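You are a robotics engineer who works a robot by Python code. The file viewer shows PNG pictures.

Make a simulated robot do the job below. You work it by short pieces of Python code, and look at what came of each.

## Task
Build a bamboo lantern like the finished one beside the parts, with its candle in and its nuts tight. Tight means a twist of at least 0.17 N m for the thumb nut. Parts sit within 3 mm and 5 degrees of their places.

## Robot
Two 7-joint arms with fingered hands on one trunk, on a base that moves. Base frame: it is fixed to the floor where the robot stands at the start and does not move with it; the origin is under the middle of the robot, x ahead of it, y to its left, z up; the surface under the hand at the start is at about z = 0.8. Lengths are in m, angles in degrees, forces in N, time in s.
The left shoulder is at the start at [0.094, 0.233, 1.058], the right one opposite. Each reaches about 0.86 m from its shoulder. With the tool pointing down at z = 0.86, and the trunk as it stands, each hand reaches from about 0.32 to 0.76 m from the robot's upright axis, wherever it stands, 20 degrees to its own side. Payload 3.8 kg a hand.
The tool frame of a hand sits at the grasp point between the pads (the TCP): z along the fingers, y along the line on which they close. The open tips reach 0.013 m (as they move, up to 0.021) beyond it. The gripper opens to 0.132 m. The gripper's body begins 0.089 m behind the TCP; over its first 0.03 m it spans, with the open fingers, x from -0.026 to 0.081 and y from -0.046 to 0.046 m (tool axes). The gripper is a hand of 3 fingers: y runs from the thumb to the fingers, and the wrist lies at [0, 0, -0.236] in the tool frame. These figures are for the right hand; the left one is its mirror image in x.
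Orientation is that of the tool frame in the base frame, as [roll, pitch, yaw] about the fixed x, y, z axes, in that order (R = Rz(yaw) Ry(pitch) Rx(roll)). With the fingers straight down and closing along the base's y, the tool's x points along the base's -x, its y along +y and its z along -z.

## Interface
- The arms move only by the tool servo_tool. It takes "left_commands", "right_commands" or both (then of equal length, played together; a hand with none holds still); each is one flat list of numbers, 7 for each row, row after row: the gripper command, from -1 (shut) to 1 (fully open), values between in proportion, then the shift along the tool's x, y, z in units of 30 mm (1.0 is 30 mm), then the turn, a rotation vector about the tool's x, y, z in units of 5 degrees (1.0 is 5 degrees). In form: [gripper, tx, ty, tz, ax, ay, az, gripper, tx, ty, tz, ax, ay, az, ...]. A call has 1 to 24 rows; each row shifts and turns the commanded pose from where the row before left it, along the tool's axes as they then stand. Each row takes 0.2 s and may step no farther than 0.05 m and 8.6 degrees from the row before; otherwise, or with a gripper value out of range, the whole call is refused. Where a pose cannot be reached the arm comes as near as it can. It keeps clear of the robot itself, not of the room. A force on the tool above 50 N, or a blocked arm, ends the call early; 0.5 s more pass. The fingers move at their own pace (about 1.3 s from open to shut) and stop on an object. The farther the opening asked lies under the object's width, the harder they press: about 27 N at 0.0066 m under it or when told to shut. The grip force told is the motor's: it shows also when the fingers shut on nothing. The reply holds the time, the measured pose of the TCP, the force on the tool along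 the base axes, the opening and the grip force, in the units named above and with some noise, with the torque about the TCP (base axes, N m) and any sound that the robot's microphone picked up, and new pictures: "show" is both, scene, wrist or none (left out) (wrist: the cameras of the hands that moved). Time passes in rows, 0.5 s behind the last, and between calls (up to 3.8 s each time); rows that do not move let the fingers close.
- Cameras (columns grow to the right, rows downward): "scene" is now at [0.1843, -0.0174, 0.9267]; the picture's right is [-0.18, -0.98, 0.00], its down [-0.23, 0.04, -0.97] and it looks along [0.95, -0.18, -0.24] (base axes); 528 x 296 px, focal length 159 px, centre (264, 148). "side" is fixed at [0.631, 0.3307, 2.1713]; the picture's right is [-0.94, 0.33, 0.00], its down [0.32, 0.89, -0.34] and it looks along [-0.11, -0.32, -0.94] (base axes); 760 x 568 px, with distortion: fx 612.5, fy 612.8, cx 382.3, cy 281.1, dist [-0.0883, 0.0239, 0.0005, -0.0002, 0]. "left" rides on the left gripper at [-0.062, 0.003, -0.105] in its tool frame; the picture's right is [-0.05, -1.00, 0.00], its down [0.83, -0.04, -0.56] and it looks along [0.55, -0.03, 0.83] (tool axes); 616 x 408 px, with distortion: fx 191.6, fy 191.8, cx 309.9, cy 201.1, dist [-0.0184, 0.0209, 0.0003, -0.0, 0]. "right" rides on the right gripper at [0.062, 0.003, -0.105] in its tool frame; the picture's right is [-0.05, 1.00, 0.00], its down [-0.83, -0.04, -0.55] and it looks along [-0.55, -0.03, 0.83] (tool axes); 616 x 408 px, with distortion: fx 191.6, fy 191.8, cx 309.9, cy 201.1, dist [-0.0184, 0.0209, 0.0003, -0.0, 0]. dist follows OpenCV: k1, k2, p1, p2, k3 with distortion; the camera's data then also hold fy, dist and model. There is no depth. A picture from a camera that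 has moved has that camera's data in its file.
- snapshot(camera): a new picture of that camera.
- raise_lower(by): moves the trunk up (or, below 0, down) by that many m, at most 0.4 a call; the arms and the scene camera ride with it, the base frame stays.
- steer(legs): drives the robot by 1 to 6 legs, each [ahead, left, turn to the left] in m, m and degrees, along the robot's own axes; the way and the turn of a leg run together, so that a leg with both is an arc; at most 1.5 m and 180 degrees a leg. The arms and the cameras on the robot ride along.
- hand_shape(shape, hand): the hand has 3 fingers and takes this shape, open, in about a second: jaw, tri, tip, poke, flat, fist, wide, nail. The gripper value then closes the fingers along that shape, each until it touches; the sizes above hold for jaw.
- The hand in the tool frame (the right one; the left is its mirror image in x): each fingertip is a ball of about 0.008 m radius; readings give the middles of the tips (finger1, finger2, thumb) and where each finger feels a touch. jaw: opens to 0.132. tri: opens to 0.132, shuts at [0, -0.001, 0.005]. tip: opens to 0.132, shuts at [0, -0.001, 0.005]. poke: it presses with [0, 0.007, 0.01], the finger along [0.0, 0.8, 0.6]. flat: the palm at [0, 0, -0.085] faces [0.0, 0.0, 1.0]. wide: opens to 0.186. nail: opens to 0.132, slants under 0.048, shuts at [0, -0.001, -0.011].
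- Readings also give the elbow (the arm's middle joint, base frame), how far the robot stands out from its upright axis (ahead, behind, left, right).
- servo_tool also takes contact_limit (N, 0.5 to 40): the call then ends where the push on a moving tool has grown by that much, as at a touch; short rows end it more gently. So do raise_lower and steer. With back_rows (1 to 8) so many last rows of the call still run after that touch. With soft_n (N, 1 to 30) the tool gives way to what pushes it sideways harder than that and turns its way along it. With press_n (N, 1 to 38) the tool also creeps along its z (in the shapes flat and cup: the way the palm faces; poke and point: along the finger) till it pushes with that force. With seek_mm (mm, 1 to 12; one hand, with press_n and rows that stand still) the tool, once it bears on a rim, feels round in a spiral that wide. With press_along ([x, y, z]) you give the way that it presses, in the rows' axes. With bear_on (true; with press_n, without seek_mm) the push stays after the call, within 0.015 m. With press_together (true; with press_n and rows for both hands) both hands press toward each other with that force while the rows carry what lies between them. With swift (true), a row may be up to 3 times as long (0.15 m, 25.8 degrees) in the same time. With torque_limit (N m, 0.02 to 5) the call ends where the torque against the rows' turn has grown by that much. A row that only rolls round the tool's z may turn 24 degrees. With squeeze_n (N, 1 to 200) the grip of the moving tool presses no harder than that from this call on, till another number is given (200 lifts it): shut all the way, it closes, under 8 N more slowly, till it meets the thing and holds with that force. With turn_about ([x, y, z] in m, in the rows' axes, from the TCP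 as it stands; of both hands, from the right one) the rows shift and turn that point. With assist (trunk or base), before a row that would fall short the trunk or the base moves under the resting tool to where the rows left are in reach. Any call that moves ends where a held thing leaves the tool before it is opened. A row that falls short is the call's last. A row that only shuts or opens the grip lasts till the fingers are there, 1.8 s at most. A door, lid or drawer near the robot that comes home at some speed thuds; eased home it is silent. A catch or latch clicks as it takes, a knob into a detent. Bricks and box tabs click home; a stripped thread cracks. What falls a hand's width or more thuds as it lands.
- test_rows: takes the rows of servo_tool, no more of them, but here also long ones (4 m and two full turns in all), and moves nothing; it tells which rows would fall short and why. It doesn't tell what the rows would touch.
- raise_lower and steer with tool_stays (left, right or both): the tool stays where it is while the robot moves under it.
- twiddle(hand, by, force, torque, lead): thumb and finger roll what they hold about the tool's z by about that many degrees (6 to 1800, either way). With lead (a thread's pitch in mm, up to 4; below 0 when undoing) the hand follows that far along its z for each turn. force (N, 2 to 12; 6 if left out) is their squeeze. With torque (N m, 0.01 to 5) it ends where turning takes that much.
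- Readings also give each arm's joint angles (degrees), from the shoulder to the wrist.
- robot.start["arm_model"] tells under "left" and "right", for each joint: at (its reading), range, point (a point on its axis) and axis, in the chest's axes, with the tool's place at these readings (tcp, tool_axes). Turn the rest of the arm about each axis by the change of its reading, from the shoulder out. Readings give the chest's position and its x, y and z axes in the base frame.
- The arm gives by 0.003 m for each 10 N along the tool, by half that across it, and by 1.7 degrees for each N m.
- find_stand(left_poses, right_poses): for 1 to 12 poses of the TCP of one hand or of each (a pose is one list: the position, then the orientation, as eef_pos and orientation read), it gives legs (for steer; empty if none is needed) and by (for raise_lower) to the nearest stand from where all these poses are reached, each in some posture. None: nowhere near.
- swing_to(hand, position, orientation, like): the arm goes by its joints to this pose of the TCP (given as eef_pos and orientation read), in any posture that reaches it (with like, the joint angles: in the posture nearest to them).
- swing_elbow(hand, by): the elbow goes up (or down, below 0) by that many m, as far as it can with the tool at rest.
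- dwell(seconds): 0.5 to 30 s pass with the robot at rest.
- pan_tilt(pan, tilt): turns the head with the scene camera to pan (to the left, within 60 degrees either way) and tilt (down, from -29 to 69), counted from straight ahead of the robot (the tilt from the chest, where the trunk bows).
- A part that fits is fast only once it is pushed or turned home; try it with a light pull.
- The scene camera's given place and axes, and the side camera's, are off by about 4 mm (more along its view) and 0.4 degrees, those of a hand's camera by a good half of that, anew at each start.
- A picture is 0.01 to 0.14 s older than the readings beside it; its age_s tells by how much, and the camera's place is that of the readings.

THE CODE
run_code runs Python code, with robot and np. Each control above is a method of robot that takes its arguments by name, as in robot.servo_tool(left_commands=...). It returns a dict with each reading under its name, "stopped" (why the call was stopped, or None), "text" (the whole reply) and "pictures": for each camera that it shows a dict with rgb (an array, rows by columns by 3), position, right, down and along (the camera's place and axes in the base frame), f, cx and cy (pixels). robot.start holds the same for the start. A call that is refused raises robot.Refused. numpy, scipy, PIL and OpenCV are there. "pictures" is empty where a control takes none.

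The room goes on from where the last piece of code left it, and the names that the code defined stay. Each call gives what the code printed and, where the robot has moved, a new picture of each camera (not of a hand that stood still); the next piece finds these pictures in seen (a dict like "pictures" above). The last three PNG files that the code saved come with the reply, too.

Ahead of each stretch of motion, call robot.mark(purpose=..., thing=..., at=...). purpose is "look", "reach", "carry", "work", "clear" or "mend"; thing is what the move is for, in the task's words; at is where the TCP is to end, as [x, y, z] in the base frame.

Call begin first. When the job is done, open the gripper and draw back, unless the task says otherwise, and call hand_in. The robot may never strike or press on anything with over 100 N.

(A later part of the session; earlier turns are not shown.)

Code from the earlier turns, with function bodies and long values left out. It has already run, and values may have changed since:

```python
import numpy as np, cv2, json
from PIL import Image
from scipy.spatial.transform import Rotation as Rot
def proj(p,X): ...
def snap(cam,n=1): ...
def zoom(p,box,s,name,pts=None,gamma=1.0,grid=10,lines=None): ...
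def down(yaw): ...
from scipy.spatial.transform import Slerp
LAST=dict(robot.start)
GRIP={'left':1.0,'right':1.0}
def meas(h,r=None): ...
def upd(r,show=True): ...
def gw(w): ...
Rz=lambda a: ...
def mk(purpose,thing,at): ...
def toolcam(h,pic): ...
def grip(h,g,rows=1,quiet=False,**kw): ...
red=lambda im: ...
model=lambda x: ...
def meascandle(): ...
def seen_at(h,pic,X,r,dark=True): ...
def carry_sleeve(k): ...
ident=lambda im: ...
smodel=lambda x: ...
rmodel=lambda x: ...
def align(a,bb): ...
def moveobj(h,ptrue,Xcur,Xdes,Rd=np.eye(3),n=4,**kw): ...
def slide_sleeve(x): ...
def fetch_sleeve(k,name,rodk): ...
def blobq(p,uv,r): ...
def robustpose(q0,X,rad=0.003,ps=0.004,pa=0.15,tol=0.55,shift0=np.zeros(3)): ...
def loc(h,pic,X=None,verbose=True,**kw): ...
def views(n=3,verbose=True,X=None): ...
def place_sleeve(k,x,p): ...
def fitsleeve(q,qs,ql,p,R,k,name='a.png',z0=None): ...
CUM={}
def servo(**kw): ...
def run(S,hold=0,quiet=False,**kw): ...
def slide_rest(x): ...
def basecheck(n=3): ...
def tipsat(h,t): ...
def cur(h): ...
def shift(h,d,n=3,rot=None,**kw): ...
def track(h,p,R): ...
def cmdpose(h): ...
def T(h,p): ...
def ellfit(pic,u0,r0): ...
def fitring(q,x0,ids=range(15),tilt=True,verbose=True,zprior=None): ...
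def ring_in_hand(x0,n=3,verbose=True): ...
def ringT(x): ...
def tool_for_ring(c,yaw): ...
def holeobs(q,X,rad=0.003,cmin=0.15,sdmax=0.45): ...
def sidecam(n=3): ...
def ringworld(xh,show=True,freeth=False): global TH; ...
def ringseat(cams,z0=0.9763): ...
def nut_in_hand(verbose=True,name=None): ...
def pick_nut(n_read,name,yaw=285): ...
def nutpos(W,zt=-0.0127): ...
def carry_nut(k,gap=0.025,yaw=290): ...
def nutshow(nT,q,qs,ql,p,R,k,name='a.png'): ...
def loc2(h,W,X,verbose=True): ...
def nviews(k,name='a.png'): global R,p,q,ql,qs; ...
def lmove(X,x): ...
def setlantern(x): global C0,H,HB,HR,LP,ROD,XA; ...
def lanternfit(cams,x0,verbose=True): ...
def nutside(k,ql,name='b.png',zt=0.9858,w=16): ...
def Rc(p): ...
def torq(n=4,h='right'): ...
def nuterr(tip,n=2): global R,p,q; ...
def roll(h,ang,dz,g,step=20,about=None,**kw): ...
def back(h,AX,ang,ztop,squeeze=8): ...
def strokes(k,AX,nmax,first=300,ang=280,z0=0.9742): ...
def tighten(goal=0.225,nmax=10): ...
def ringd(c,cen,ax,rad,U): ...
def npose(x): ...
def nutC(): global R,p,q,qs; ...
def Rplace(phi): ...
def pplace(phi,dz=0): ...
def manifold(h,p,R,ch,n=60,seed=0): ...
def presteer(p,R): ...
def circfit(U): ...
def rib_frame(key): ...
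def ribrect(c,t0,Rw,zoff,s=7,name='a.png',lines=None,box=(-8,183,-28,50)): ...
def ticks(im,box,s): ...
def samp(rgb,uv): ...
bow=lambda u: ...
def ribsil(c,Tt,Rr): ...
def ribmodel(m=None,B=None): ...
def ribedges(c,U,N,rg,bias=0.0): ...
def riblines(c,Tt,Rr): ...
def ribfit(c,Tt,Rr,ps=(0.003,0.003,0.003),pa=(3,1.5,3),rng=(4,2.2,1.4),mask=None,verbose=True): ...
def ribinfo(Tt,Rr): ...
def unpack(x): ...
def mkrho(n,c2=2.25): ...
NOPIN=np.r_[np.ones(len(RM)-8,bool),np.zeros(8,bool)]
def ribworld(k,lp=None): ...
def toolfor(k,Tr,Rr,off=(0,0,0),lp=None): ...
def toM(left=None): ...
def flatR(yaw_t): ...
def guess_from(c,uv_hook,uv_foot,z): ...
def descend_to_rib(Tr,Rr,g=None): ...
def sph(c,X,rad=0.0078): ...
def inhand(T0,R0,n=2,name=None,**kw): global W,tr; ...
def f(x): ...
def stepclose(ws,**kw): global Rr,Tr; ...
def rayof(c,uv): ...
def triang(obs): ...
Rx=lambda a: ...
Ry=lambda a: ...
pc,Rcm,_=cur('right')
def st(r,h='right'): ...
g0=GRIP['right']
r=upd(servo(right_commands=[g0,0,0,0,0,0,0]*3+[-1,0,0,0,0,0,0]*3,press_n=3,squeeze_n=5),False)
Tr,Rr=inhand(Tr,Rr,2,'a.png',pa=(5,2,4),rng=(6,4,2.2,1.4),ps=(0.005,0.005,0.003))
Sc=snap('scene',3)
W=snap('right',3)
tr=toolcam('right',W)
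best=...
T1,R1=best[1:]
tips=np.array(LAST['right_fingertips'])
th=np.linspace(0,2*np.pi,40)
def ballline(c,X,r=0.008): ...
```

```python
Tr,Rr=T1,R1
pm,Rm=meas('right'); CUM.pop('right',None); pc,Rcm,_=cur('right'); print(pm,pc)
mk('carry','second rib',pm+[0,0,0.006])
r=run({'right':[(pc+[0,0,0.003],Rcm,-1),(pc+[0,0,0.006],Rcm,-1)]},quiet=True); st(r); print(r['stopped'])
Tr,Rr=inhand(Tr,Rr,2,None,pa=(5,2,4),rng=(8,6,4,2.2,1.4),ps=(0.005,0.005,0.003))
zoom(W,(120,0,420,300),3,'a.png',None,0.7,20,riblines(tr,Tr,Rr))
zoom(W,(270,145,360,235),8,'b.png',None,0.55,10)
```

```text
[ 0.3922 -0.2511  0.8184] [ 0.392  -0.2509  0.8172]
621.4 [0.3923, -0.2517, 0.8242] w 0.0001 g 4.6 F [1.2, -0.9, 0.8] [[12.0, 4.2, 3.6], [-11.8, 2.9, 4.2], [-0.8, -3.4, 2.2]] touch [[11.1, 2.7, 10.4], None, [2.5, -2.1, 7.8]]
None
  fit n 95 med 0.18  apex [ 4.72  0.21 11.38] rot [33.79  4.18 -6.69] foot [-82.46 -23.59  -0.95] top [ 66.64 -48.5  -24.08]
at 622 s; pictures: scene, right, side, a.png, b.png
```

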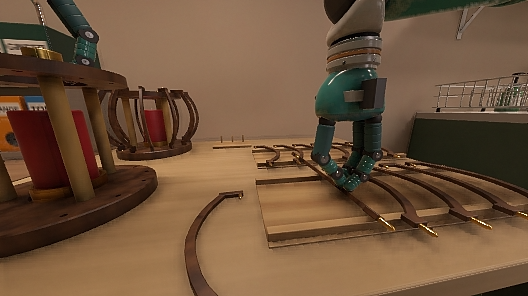

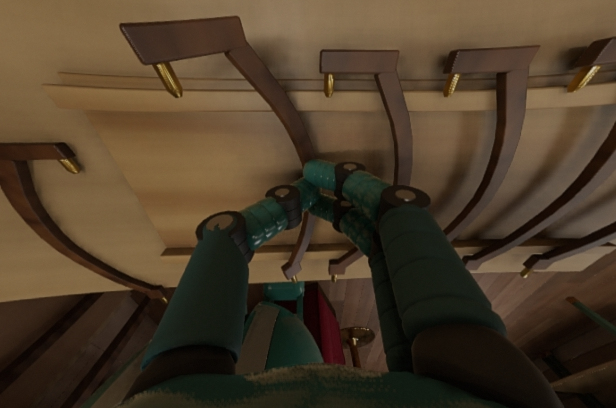

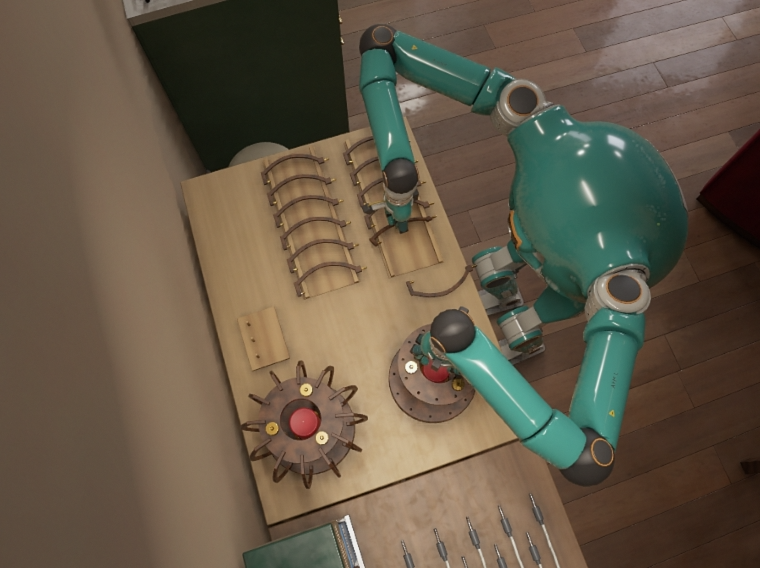

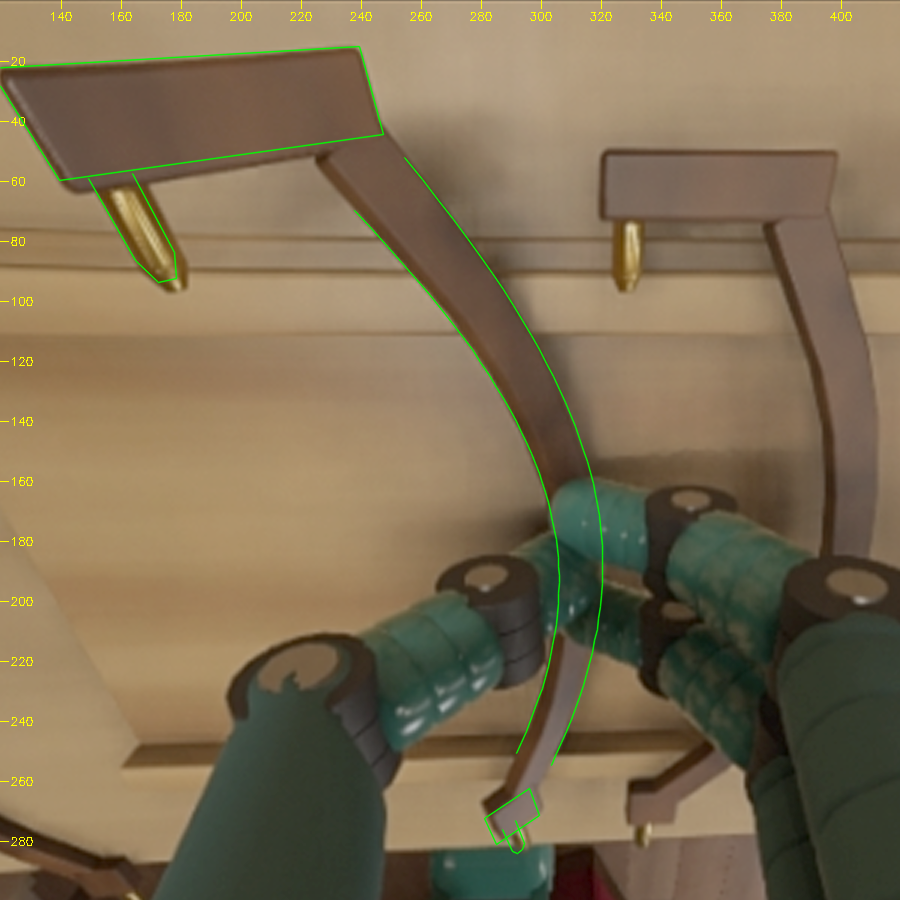

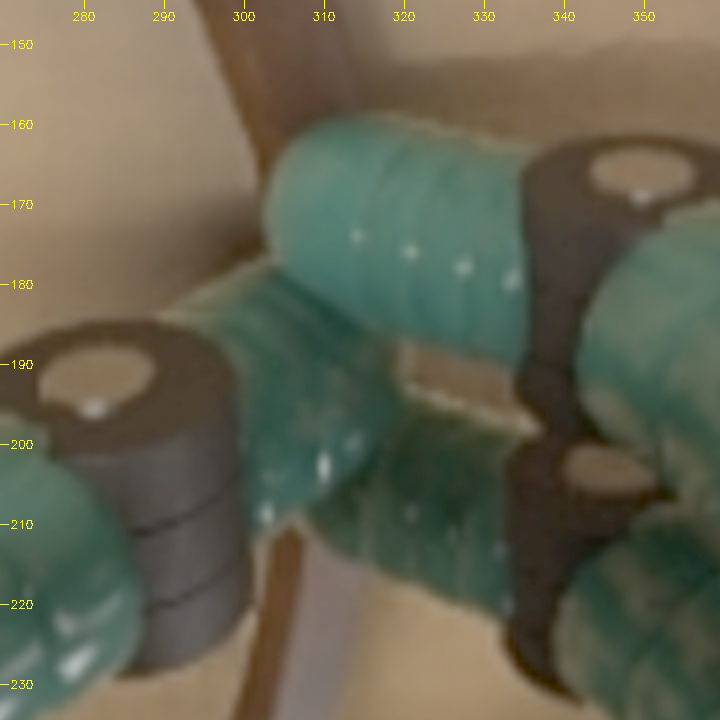

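```python
pc,Rcm,_=cur('right'); mk('mend','second rib',pc+[0,0,0.004])
S={'right':[(pc+[0,0,-0.002],Rcm,gw(0.004)),(pc+[0,0,-0.002],Rcm,gw(0.008)),(pc+[0,0,0.0],Rcm,gw(0.012)),(pc+[0,0,0.003],Rcm,gw(0.016)),(pc+[0,0,0.004],Rcm,gw(0.016))]}
r=run(S,quiet=True); st(r); print(r['stopped'])
Rg=Rz(-4)@Rx(2.5); ap=np.array([0.002,0.0,0.011])
Tr,Rr=inhand(ap-Rg@[0.083,0.0378,0],Rg,2,'a.png',pa=(4,2,5),rng=(14,10,6,4,2.2,1.4),ps=(0.006,0.006,0.003))
```

```text
623.2 [0.3921, -0.2517, 0.8288] w 0.0174 g 0.0 F [-0.1, 0.4, 0.1] [[11.7, 16.3, 4.8], [-11.3, 15.4, 4.8], [-0.1, -16.8, 4.7]] touch None
None
  fit n 139 med 0.20  apex [ 5.37  0.49 10.33] rot [ 2.03 -0.05 -8.68] foot [-82.38 -24.32   9.14] top [ 66.09 -60.94   8.38]
at 623 s; pictures: scene, right, side, a.png
```

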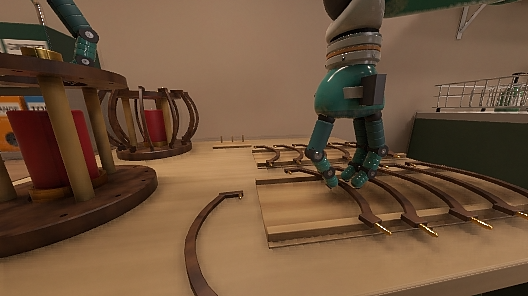

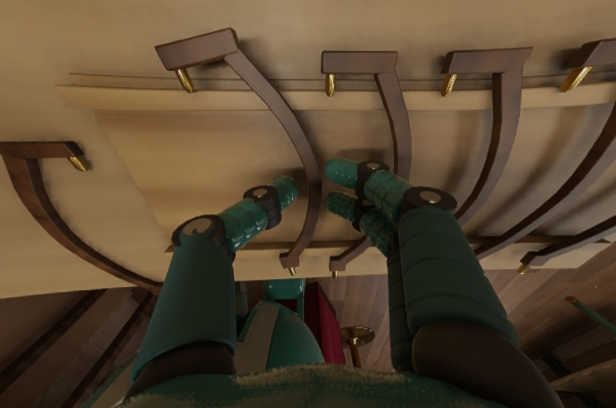

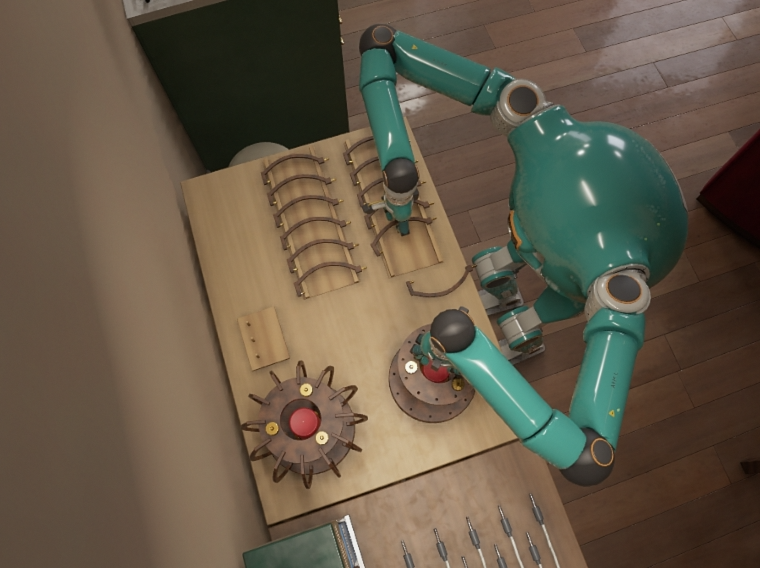

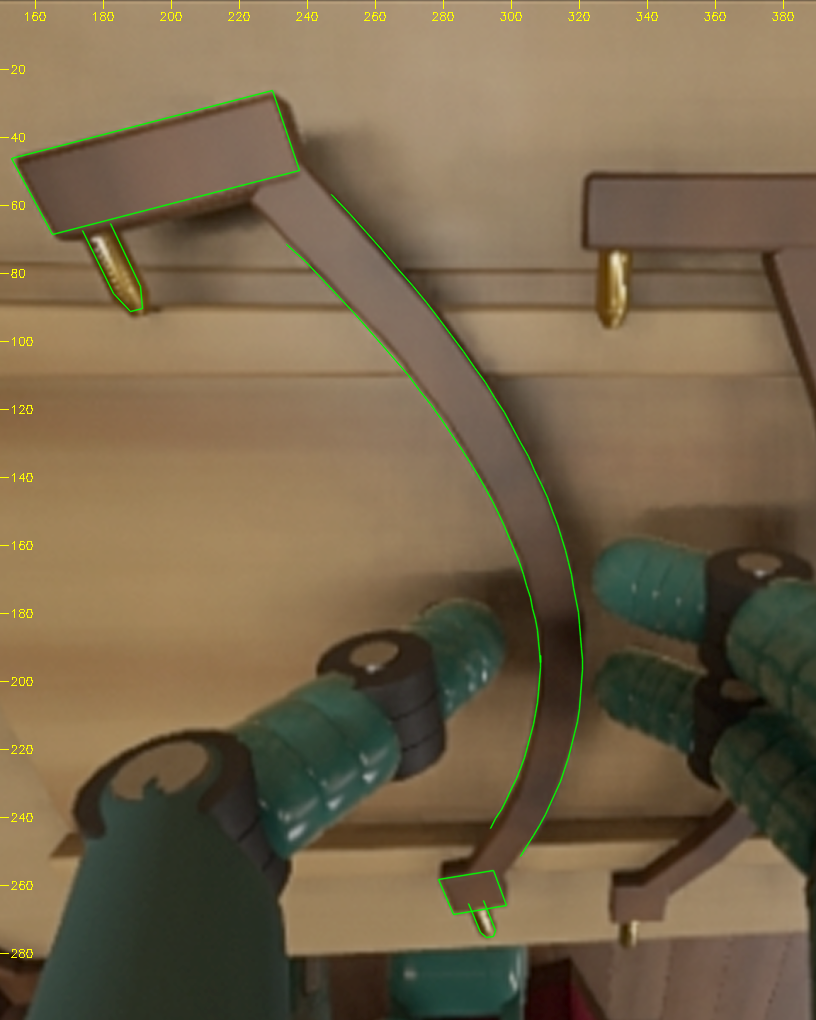

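```python
pc,Rcm,_=cur('right'); Rrib=Rcm@Rr; yawW=np.degrees(np.arctan2(Rrib[1,0],Rrib[0,0])); Rn=down(yawW)@Rx(-3); ap=Tr+Rr@[0.083,0.0378,0]
end=pc+Rcm@ap-Rn@np.array([-0.0005,-0.0003,0.001]); print(yawW,pc,end,meas('right')[0])
mk('reach','second rib',end)
S={'right':[(np.r_[end[:2],z],Rn if i else Slerp([0,1],Rot.from_matrix([Rcm,Rn]))(0.6).as_matrix(),GRIP['right']) for i,z in enumerate([pc[2]-0.001,0.824,0.821,0.819,0.8183])]}
r=run(S,quiet=True); st(r)
Rg=Rx(3); ap=np.array([-0.0005,0.0,0.001])
Tr,Rr=inhand(ap-Rg@[0.083,0.0378,0],Rg,1,None,pa=(4,2,4),rng=(6,4,2.2,1.4),ps=(0.005,0.005,0.003))
ims=[]
def peek():
    global Tr,Rr
    Tr,Rr=inhand(Tr,Rr,1,None,pa=(6,2,4),rng=(8,6,4,2.2,1.4),ps=(0.004,0.004,0.003)); ims.append(zoom(W,(270,145,360,235),4.4,None,None,0.55,0)); Image.fromarray(np.hstack(ims[-4:])).save('a.png')
peek()
r=grip('right',gw(0.006),1,quiet=True,squeeze_n=8); st(r); peek()
r=upd(robot.dwell(seconds=1.0),False); st(r); peek()
```

```text
9.660202296783135 [ 0.392  -0.2509  0.8272] [ 0.3979 -0.2519  0.8179] [ 0.3921 -0.2517  0.8288]
624.5 [0.3987, -0.2519, 0.8191] w 0.0174 g 0.1 F [-0.2, 0.1, -0.2] [[11.7, 16.3, 4.8], [-11.3, 15.4, 4.8], [-0.1, -16.8, 4.7]] touch None
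  fit n 140 med 0.26  apex [-0.63 -0.72  1.26] rot [ 2.38 -0.06  0.11] foot [-83.55 -38.65  -0.41] top [ 68.78 -52.14  -0.81]
  fit n 140 med 0.26  apex [-0.6  -0.74  1.39] rot [ 2.49 -0.1   0.09] foot [-83.54 -38.63  -0.39] top [ 68.78 -52.19  -0.72]
626.1 [0.3989, -0.2511, 0.8211] w 0.0038 g 3.5 F [-0.5, -0.3, 8.1] [[11.9, 7.7, 3.8], [-11.8, 6.9, 3.7], [0.1, -4.7, 1.7]] touch None
  fit n 75 med 0.31  apex [5.05 0.84 2.72] rot [-11.75  -5.89  -3.75] foot [-80.18 -31.58   1.27] top [ 69.96 -53.33  20.54]
627.1 [0.399, -0.252, 0.8182] w 0.0063 g 1.2 F [0.4, -0.3, 1.6] [[12.4, 9.6, 4.8], [-11.7, 10.1, 4.7], [-0.1, -10.7, 3.9]] touch None
  fit n 78 med 0.32  apex [5.85 0.03 5.8 ] rot [-3.74 -3.63 -8.07] foot [-81.54 -25.85   2.48] top [ 66.98 -60.53  13.6 ]
at 627 s; pictures: scene, right, side, a.png
```

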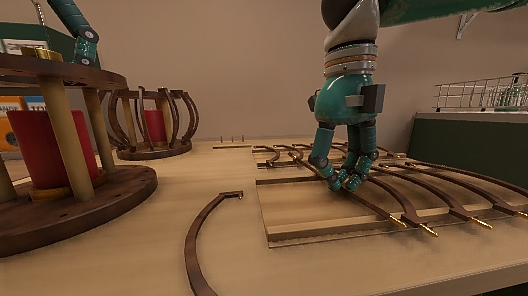

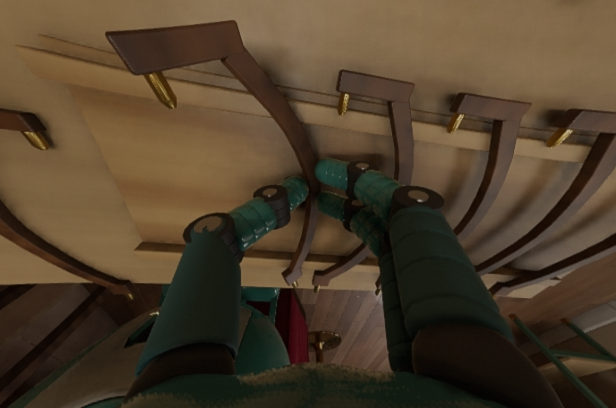

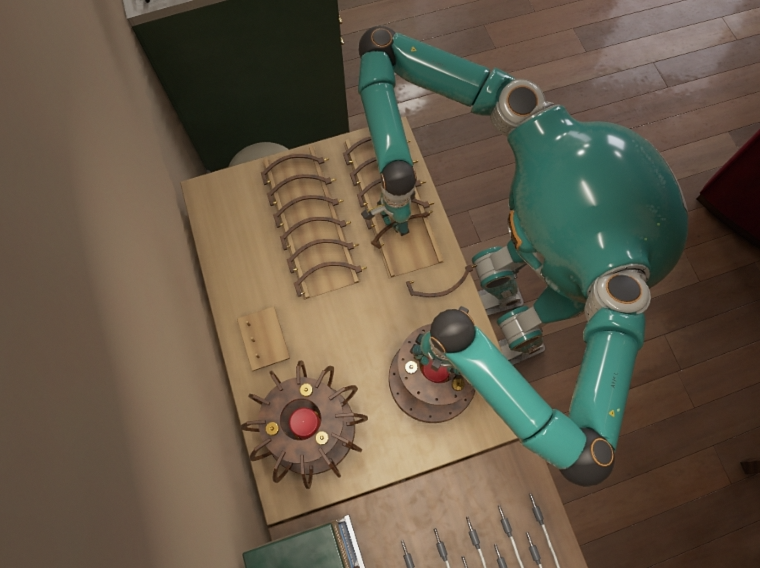

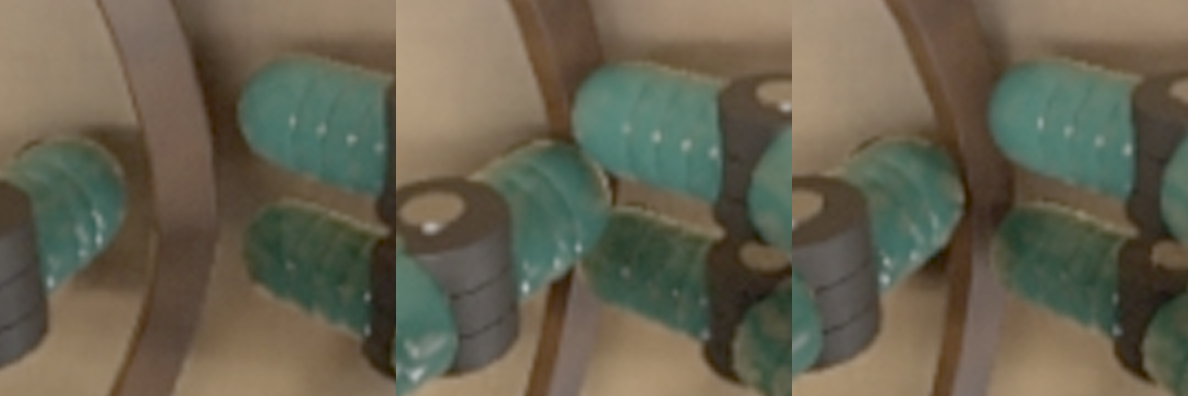

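```python
pc,Rcm,_=cur('right'); mk('mend','second rib',pc+[0,0,0.009])
S={'right':[(pc+[0,0,0.004],Rcm,GRIP['right']),(pc+[0,0,0.007],Rcm,gw(0.010)),(pc+[0,0,0.009],Rcm,gw(0.016)),(pc+[0,0,0.009],Rcm,gw(0.016))]}
r=run(S,quiet=True); st(r); print(r['stopped'])
Rg=Rz(-4)@Rx(3); ap=np.array([0.002,0.0,0.011])
Tr,Rr=inhand(ap-Rg@[0.083,0.0378,0],Rg,2,'a.png',pa=(4,2,5),rng=(14,10,6,4,2.2,1.4),ps=(0.006,0.006,0.003))
```

```text
628.1 [0.3974, -0.2515, 0.828] w 0.0176 g 0.1 F [-0.8, 0.4, -1.0] [[12.1, 15.2, 5.2], [-12.1, 15.8, 5.0], [-0.3, -16.9, 4.3]] touch None
None
  fit n 136 med 0.20  apex [ 3.4  -0.41  9.53] rot [ 2.22  0.1  -8.47] foot [-84.27 -25.55   8.46] top [ 64.34 -61.61   7.22]
at 628 s; pictures: scene, right, side, a.png
```

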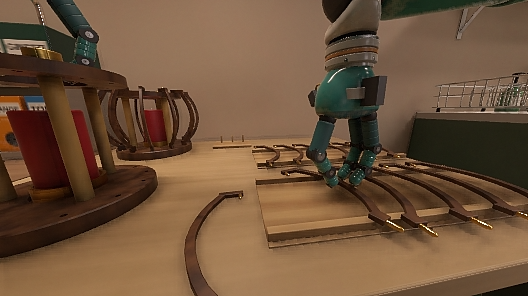

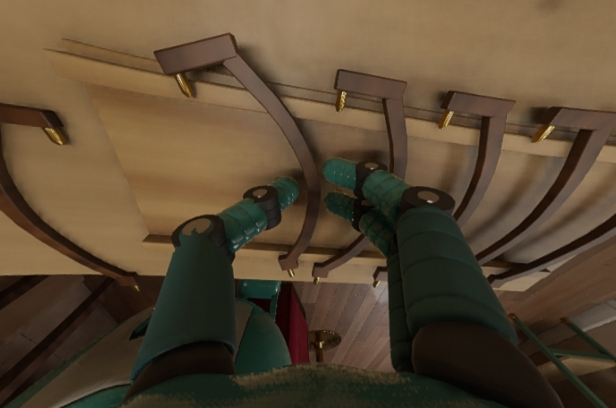

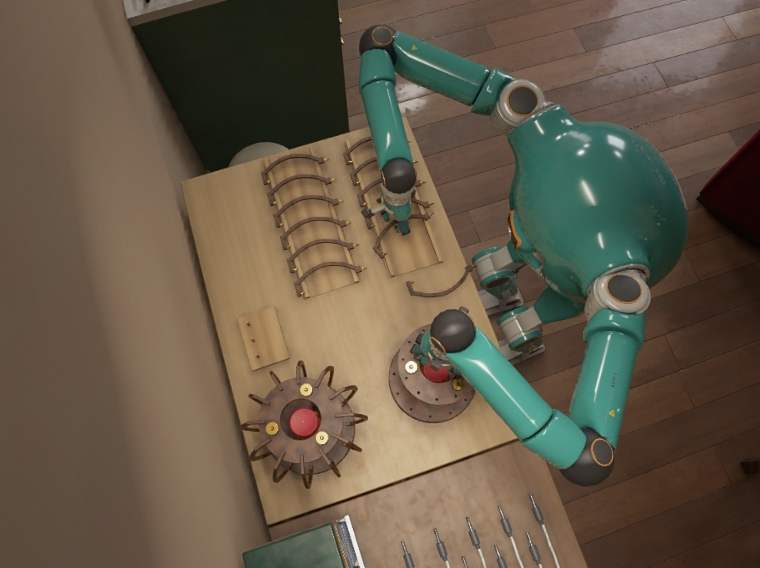

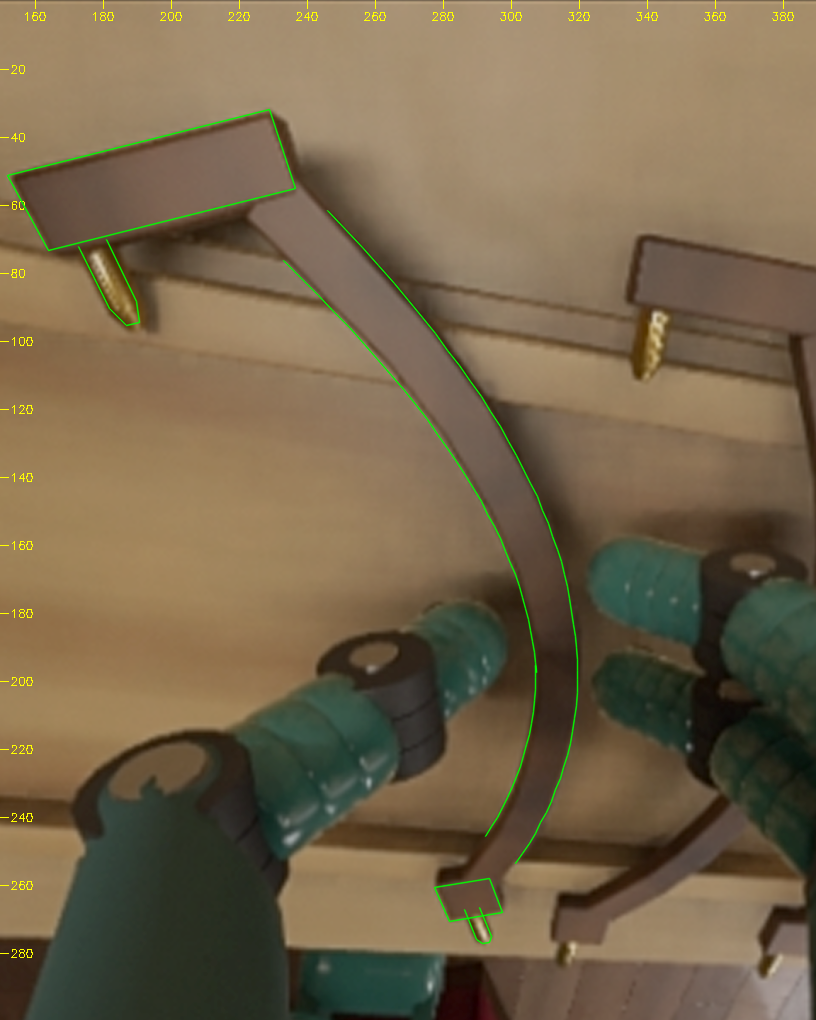

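```python
pc,Rcm,_=cur('right'); Rrib=Rcm@Rr; yawW=np.degrees(np.arctan2(Rrib[1,0],Rrib[0,0])); Rn=down(yawW-4)@Rx(-3); ap=Tr+Rr@[0.083,0.0378,0]
end=pc+Rcm@ap-Rn@np.array([0.002,-0.0003,0.001]); print(yawW,pc,end,meas('right')[0])
mk('reach','second rib',end)
S={'right':[(np.r_[end[:2],z],Rn if i else Slerp([0,1],Rot.from_matrix([Rcm,Rn]))(0.6).as_matrix(),GRIP['right']) for i,z in enumerate([pc[2]-0.002,0.822,0.8195,0.8180])]}
r=run(S,quiet=True); st(r)
Rg=Rz(-4)@Rx(3); ap=np.array([0.002,0.0,0.001]); Tr,Rr=ap-Rg@[0.083,0.0378,0],Rg
ims=[]; peek()
r=grip('right',-1,2,quiet=True,squeeze_n=2); st(r); peek()
if abs(np.degrees(Rot.from_matrix(Rr).as_rotvec()[0]))<15 and ribfit.info[0]>100:
    r=upd(robot.dwell(seconds=1.0),False); st(r); peek()
zoom(W,(120,0,420,300),3,'b.png',None,0.7,20,riblines(tr,Tr,Rr))
```

```text
18.127772594416395 [ 0.3979 -0.2519  0.8273] [ 0.3994 -0.2521  0.8188] [ 0.3974 -0.2515  0.828 ]
629.1 [0.3979, -0.2525, 0.8177] w 0.0181 g 0.0 F [-0.3, 0.3, -0.6] [[11.4, 15.8, 4.8], [-12.1, 15.8, 5.0], [-0.3, -16.9, 4.3]] touch None
  fit n 133 med 0.26  apex [1.97 0.28 1.35] rot [ 2.71 -0.   -3.94] foot [-83.43 -31.7   -0.3 ] top [ 67.57 -55.9   -1.19]
630.4 [0.3979, -0.2526, 0.8181] w 0.0001 g 1.8 F [-0.8, 1.5, 3.3] [[12.6, 8.9, 5.7], [-11.5, 9.2, 6.0], [-0.2, -8.8, 4.7]] touch None
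  fit n 113 med 0.18  apex [ 4.95 -0.12  4.18] rot [14.64  1.64 -6.81] foot [-82.   -27.    -1.68] top [ 67.5  -57.56 -11.75]
631.4 [0.3978, -0.2524, 0.818] w 0.0001 g 2.2 F [-1.3, 1.1, 5.3] [[11.8, 7.3, 7.4], [-12.2, 9.3, 6.8], [-0.3, -9.1, 6.0]] touch None
  fit n 113 med 0.15  apex [ 6.18 -0.18  3.97] rot [15.24  1.91 -9.86] foot [-82.12 -22.43  -1.2 ] top [ 65.47 -60.64 -13.22]
at 631 s; pictures: scene, right, side, a.png, b.png
```

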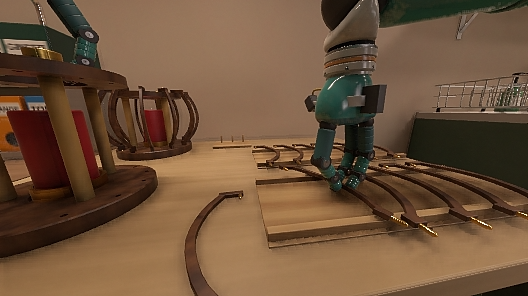

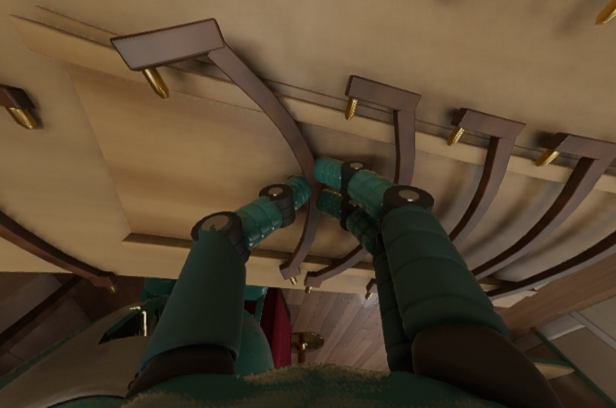

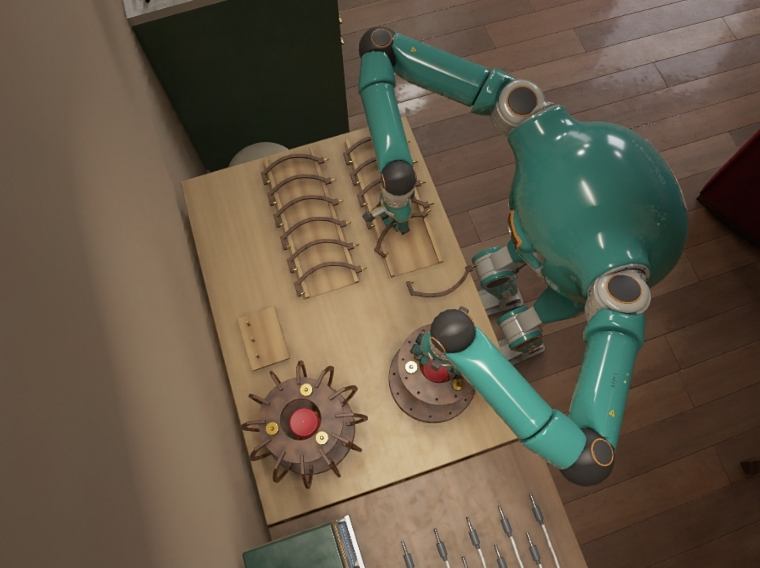

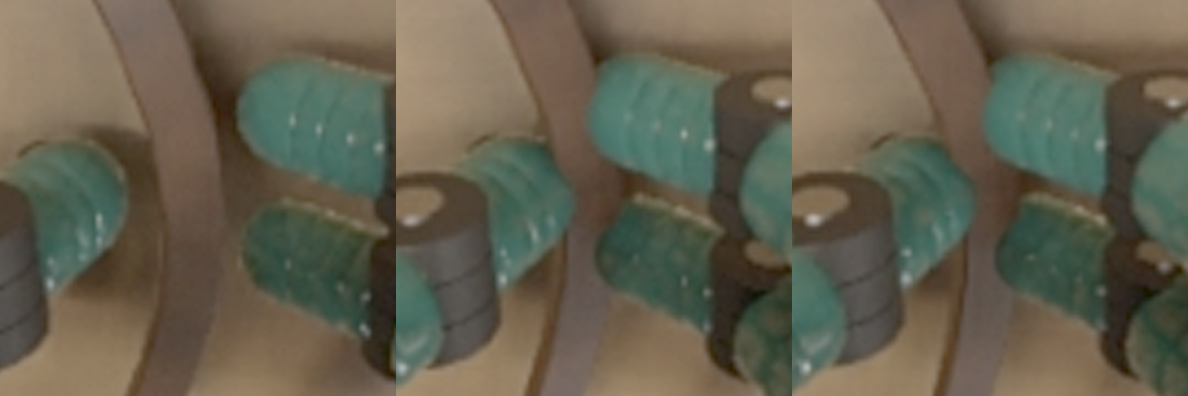

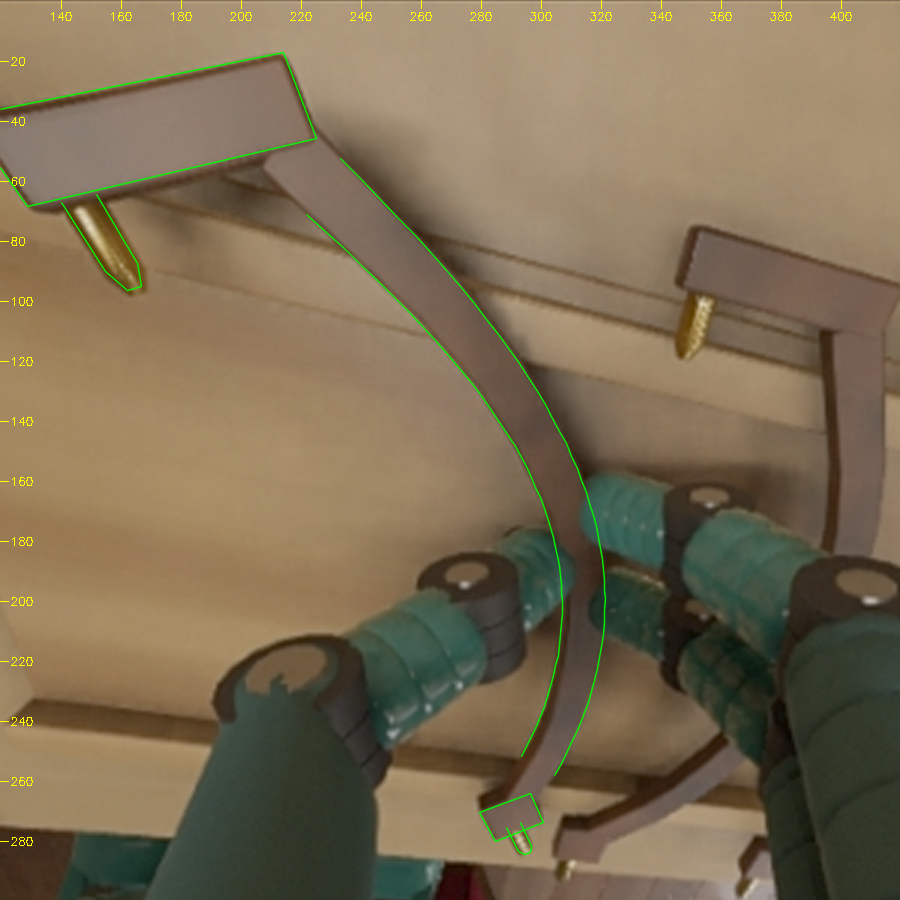

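```python
pc,Rcm,_=cur('right'); mk('carry','second rib',pc+[0,0,0.006])
r=run({'right':[(pc+[0,0,0.003],Rcm,-1),(pc+[0,0,0.006],Rcm,-1)]},quiet=True); st(r); print(r['stopped']); peek()
if ribfit.info[0]>100:
    r=upd(robot.dwell(seconds=1.5),False); st(r); peek()
zoom(W,(100,0,420,300),3,'b.png',None,0.7,20,riblines(tr,Tr,Rr))
Sc=snap('scene',3); zoom(Sc,(285,140,425,240),8,'c.png',None,0.6,20)
```

```text
632.1 [0.3994, -0.2522, 0.8236] w 0.0001 g 2.4 F [-0.3, -0.5, 3.8] [[11.9, 5.1, 5.1], [-11.6, 5.0, 5.2], [0.4, -5.2, 4.2]] touch None
None
  fit n 109 med 0.18  apex [ 6.18 -1.21 13.02] rot [ 40.79   4.82 -11.4 ] foot [-82.9  -16.49   0.8 ] top [ 63.11 -49.92 -30.  ]
633.7 [0.3995, -0.2522, 0.8239] w 0.0001 g 1.9 F [-0.9, 0.3, 5.6] [[12.2, 2.7, 5.1], [-12.3, 3.0, 3.6], [-0.5, -4.9, 2.6]] touch None
  fit n 104 med 0.19  apex [ 7.35 -1.78 13.41] rot [ 42.15   4.79 -12.28] foot [-81.99 -15.37   1.09] top [ 63.39 -50.37 -30.9 ]
at 634 s; pictures: scene, right, side, a.png, b.png, c.png
```

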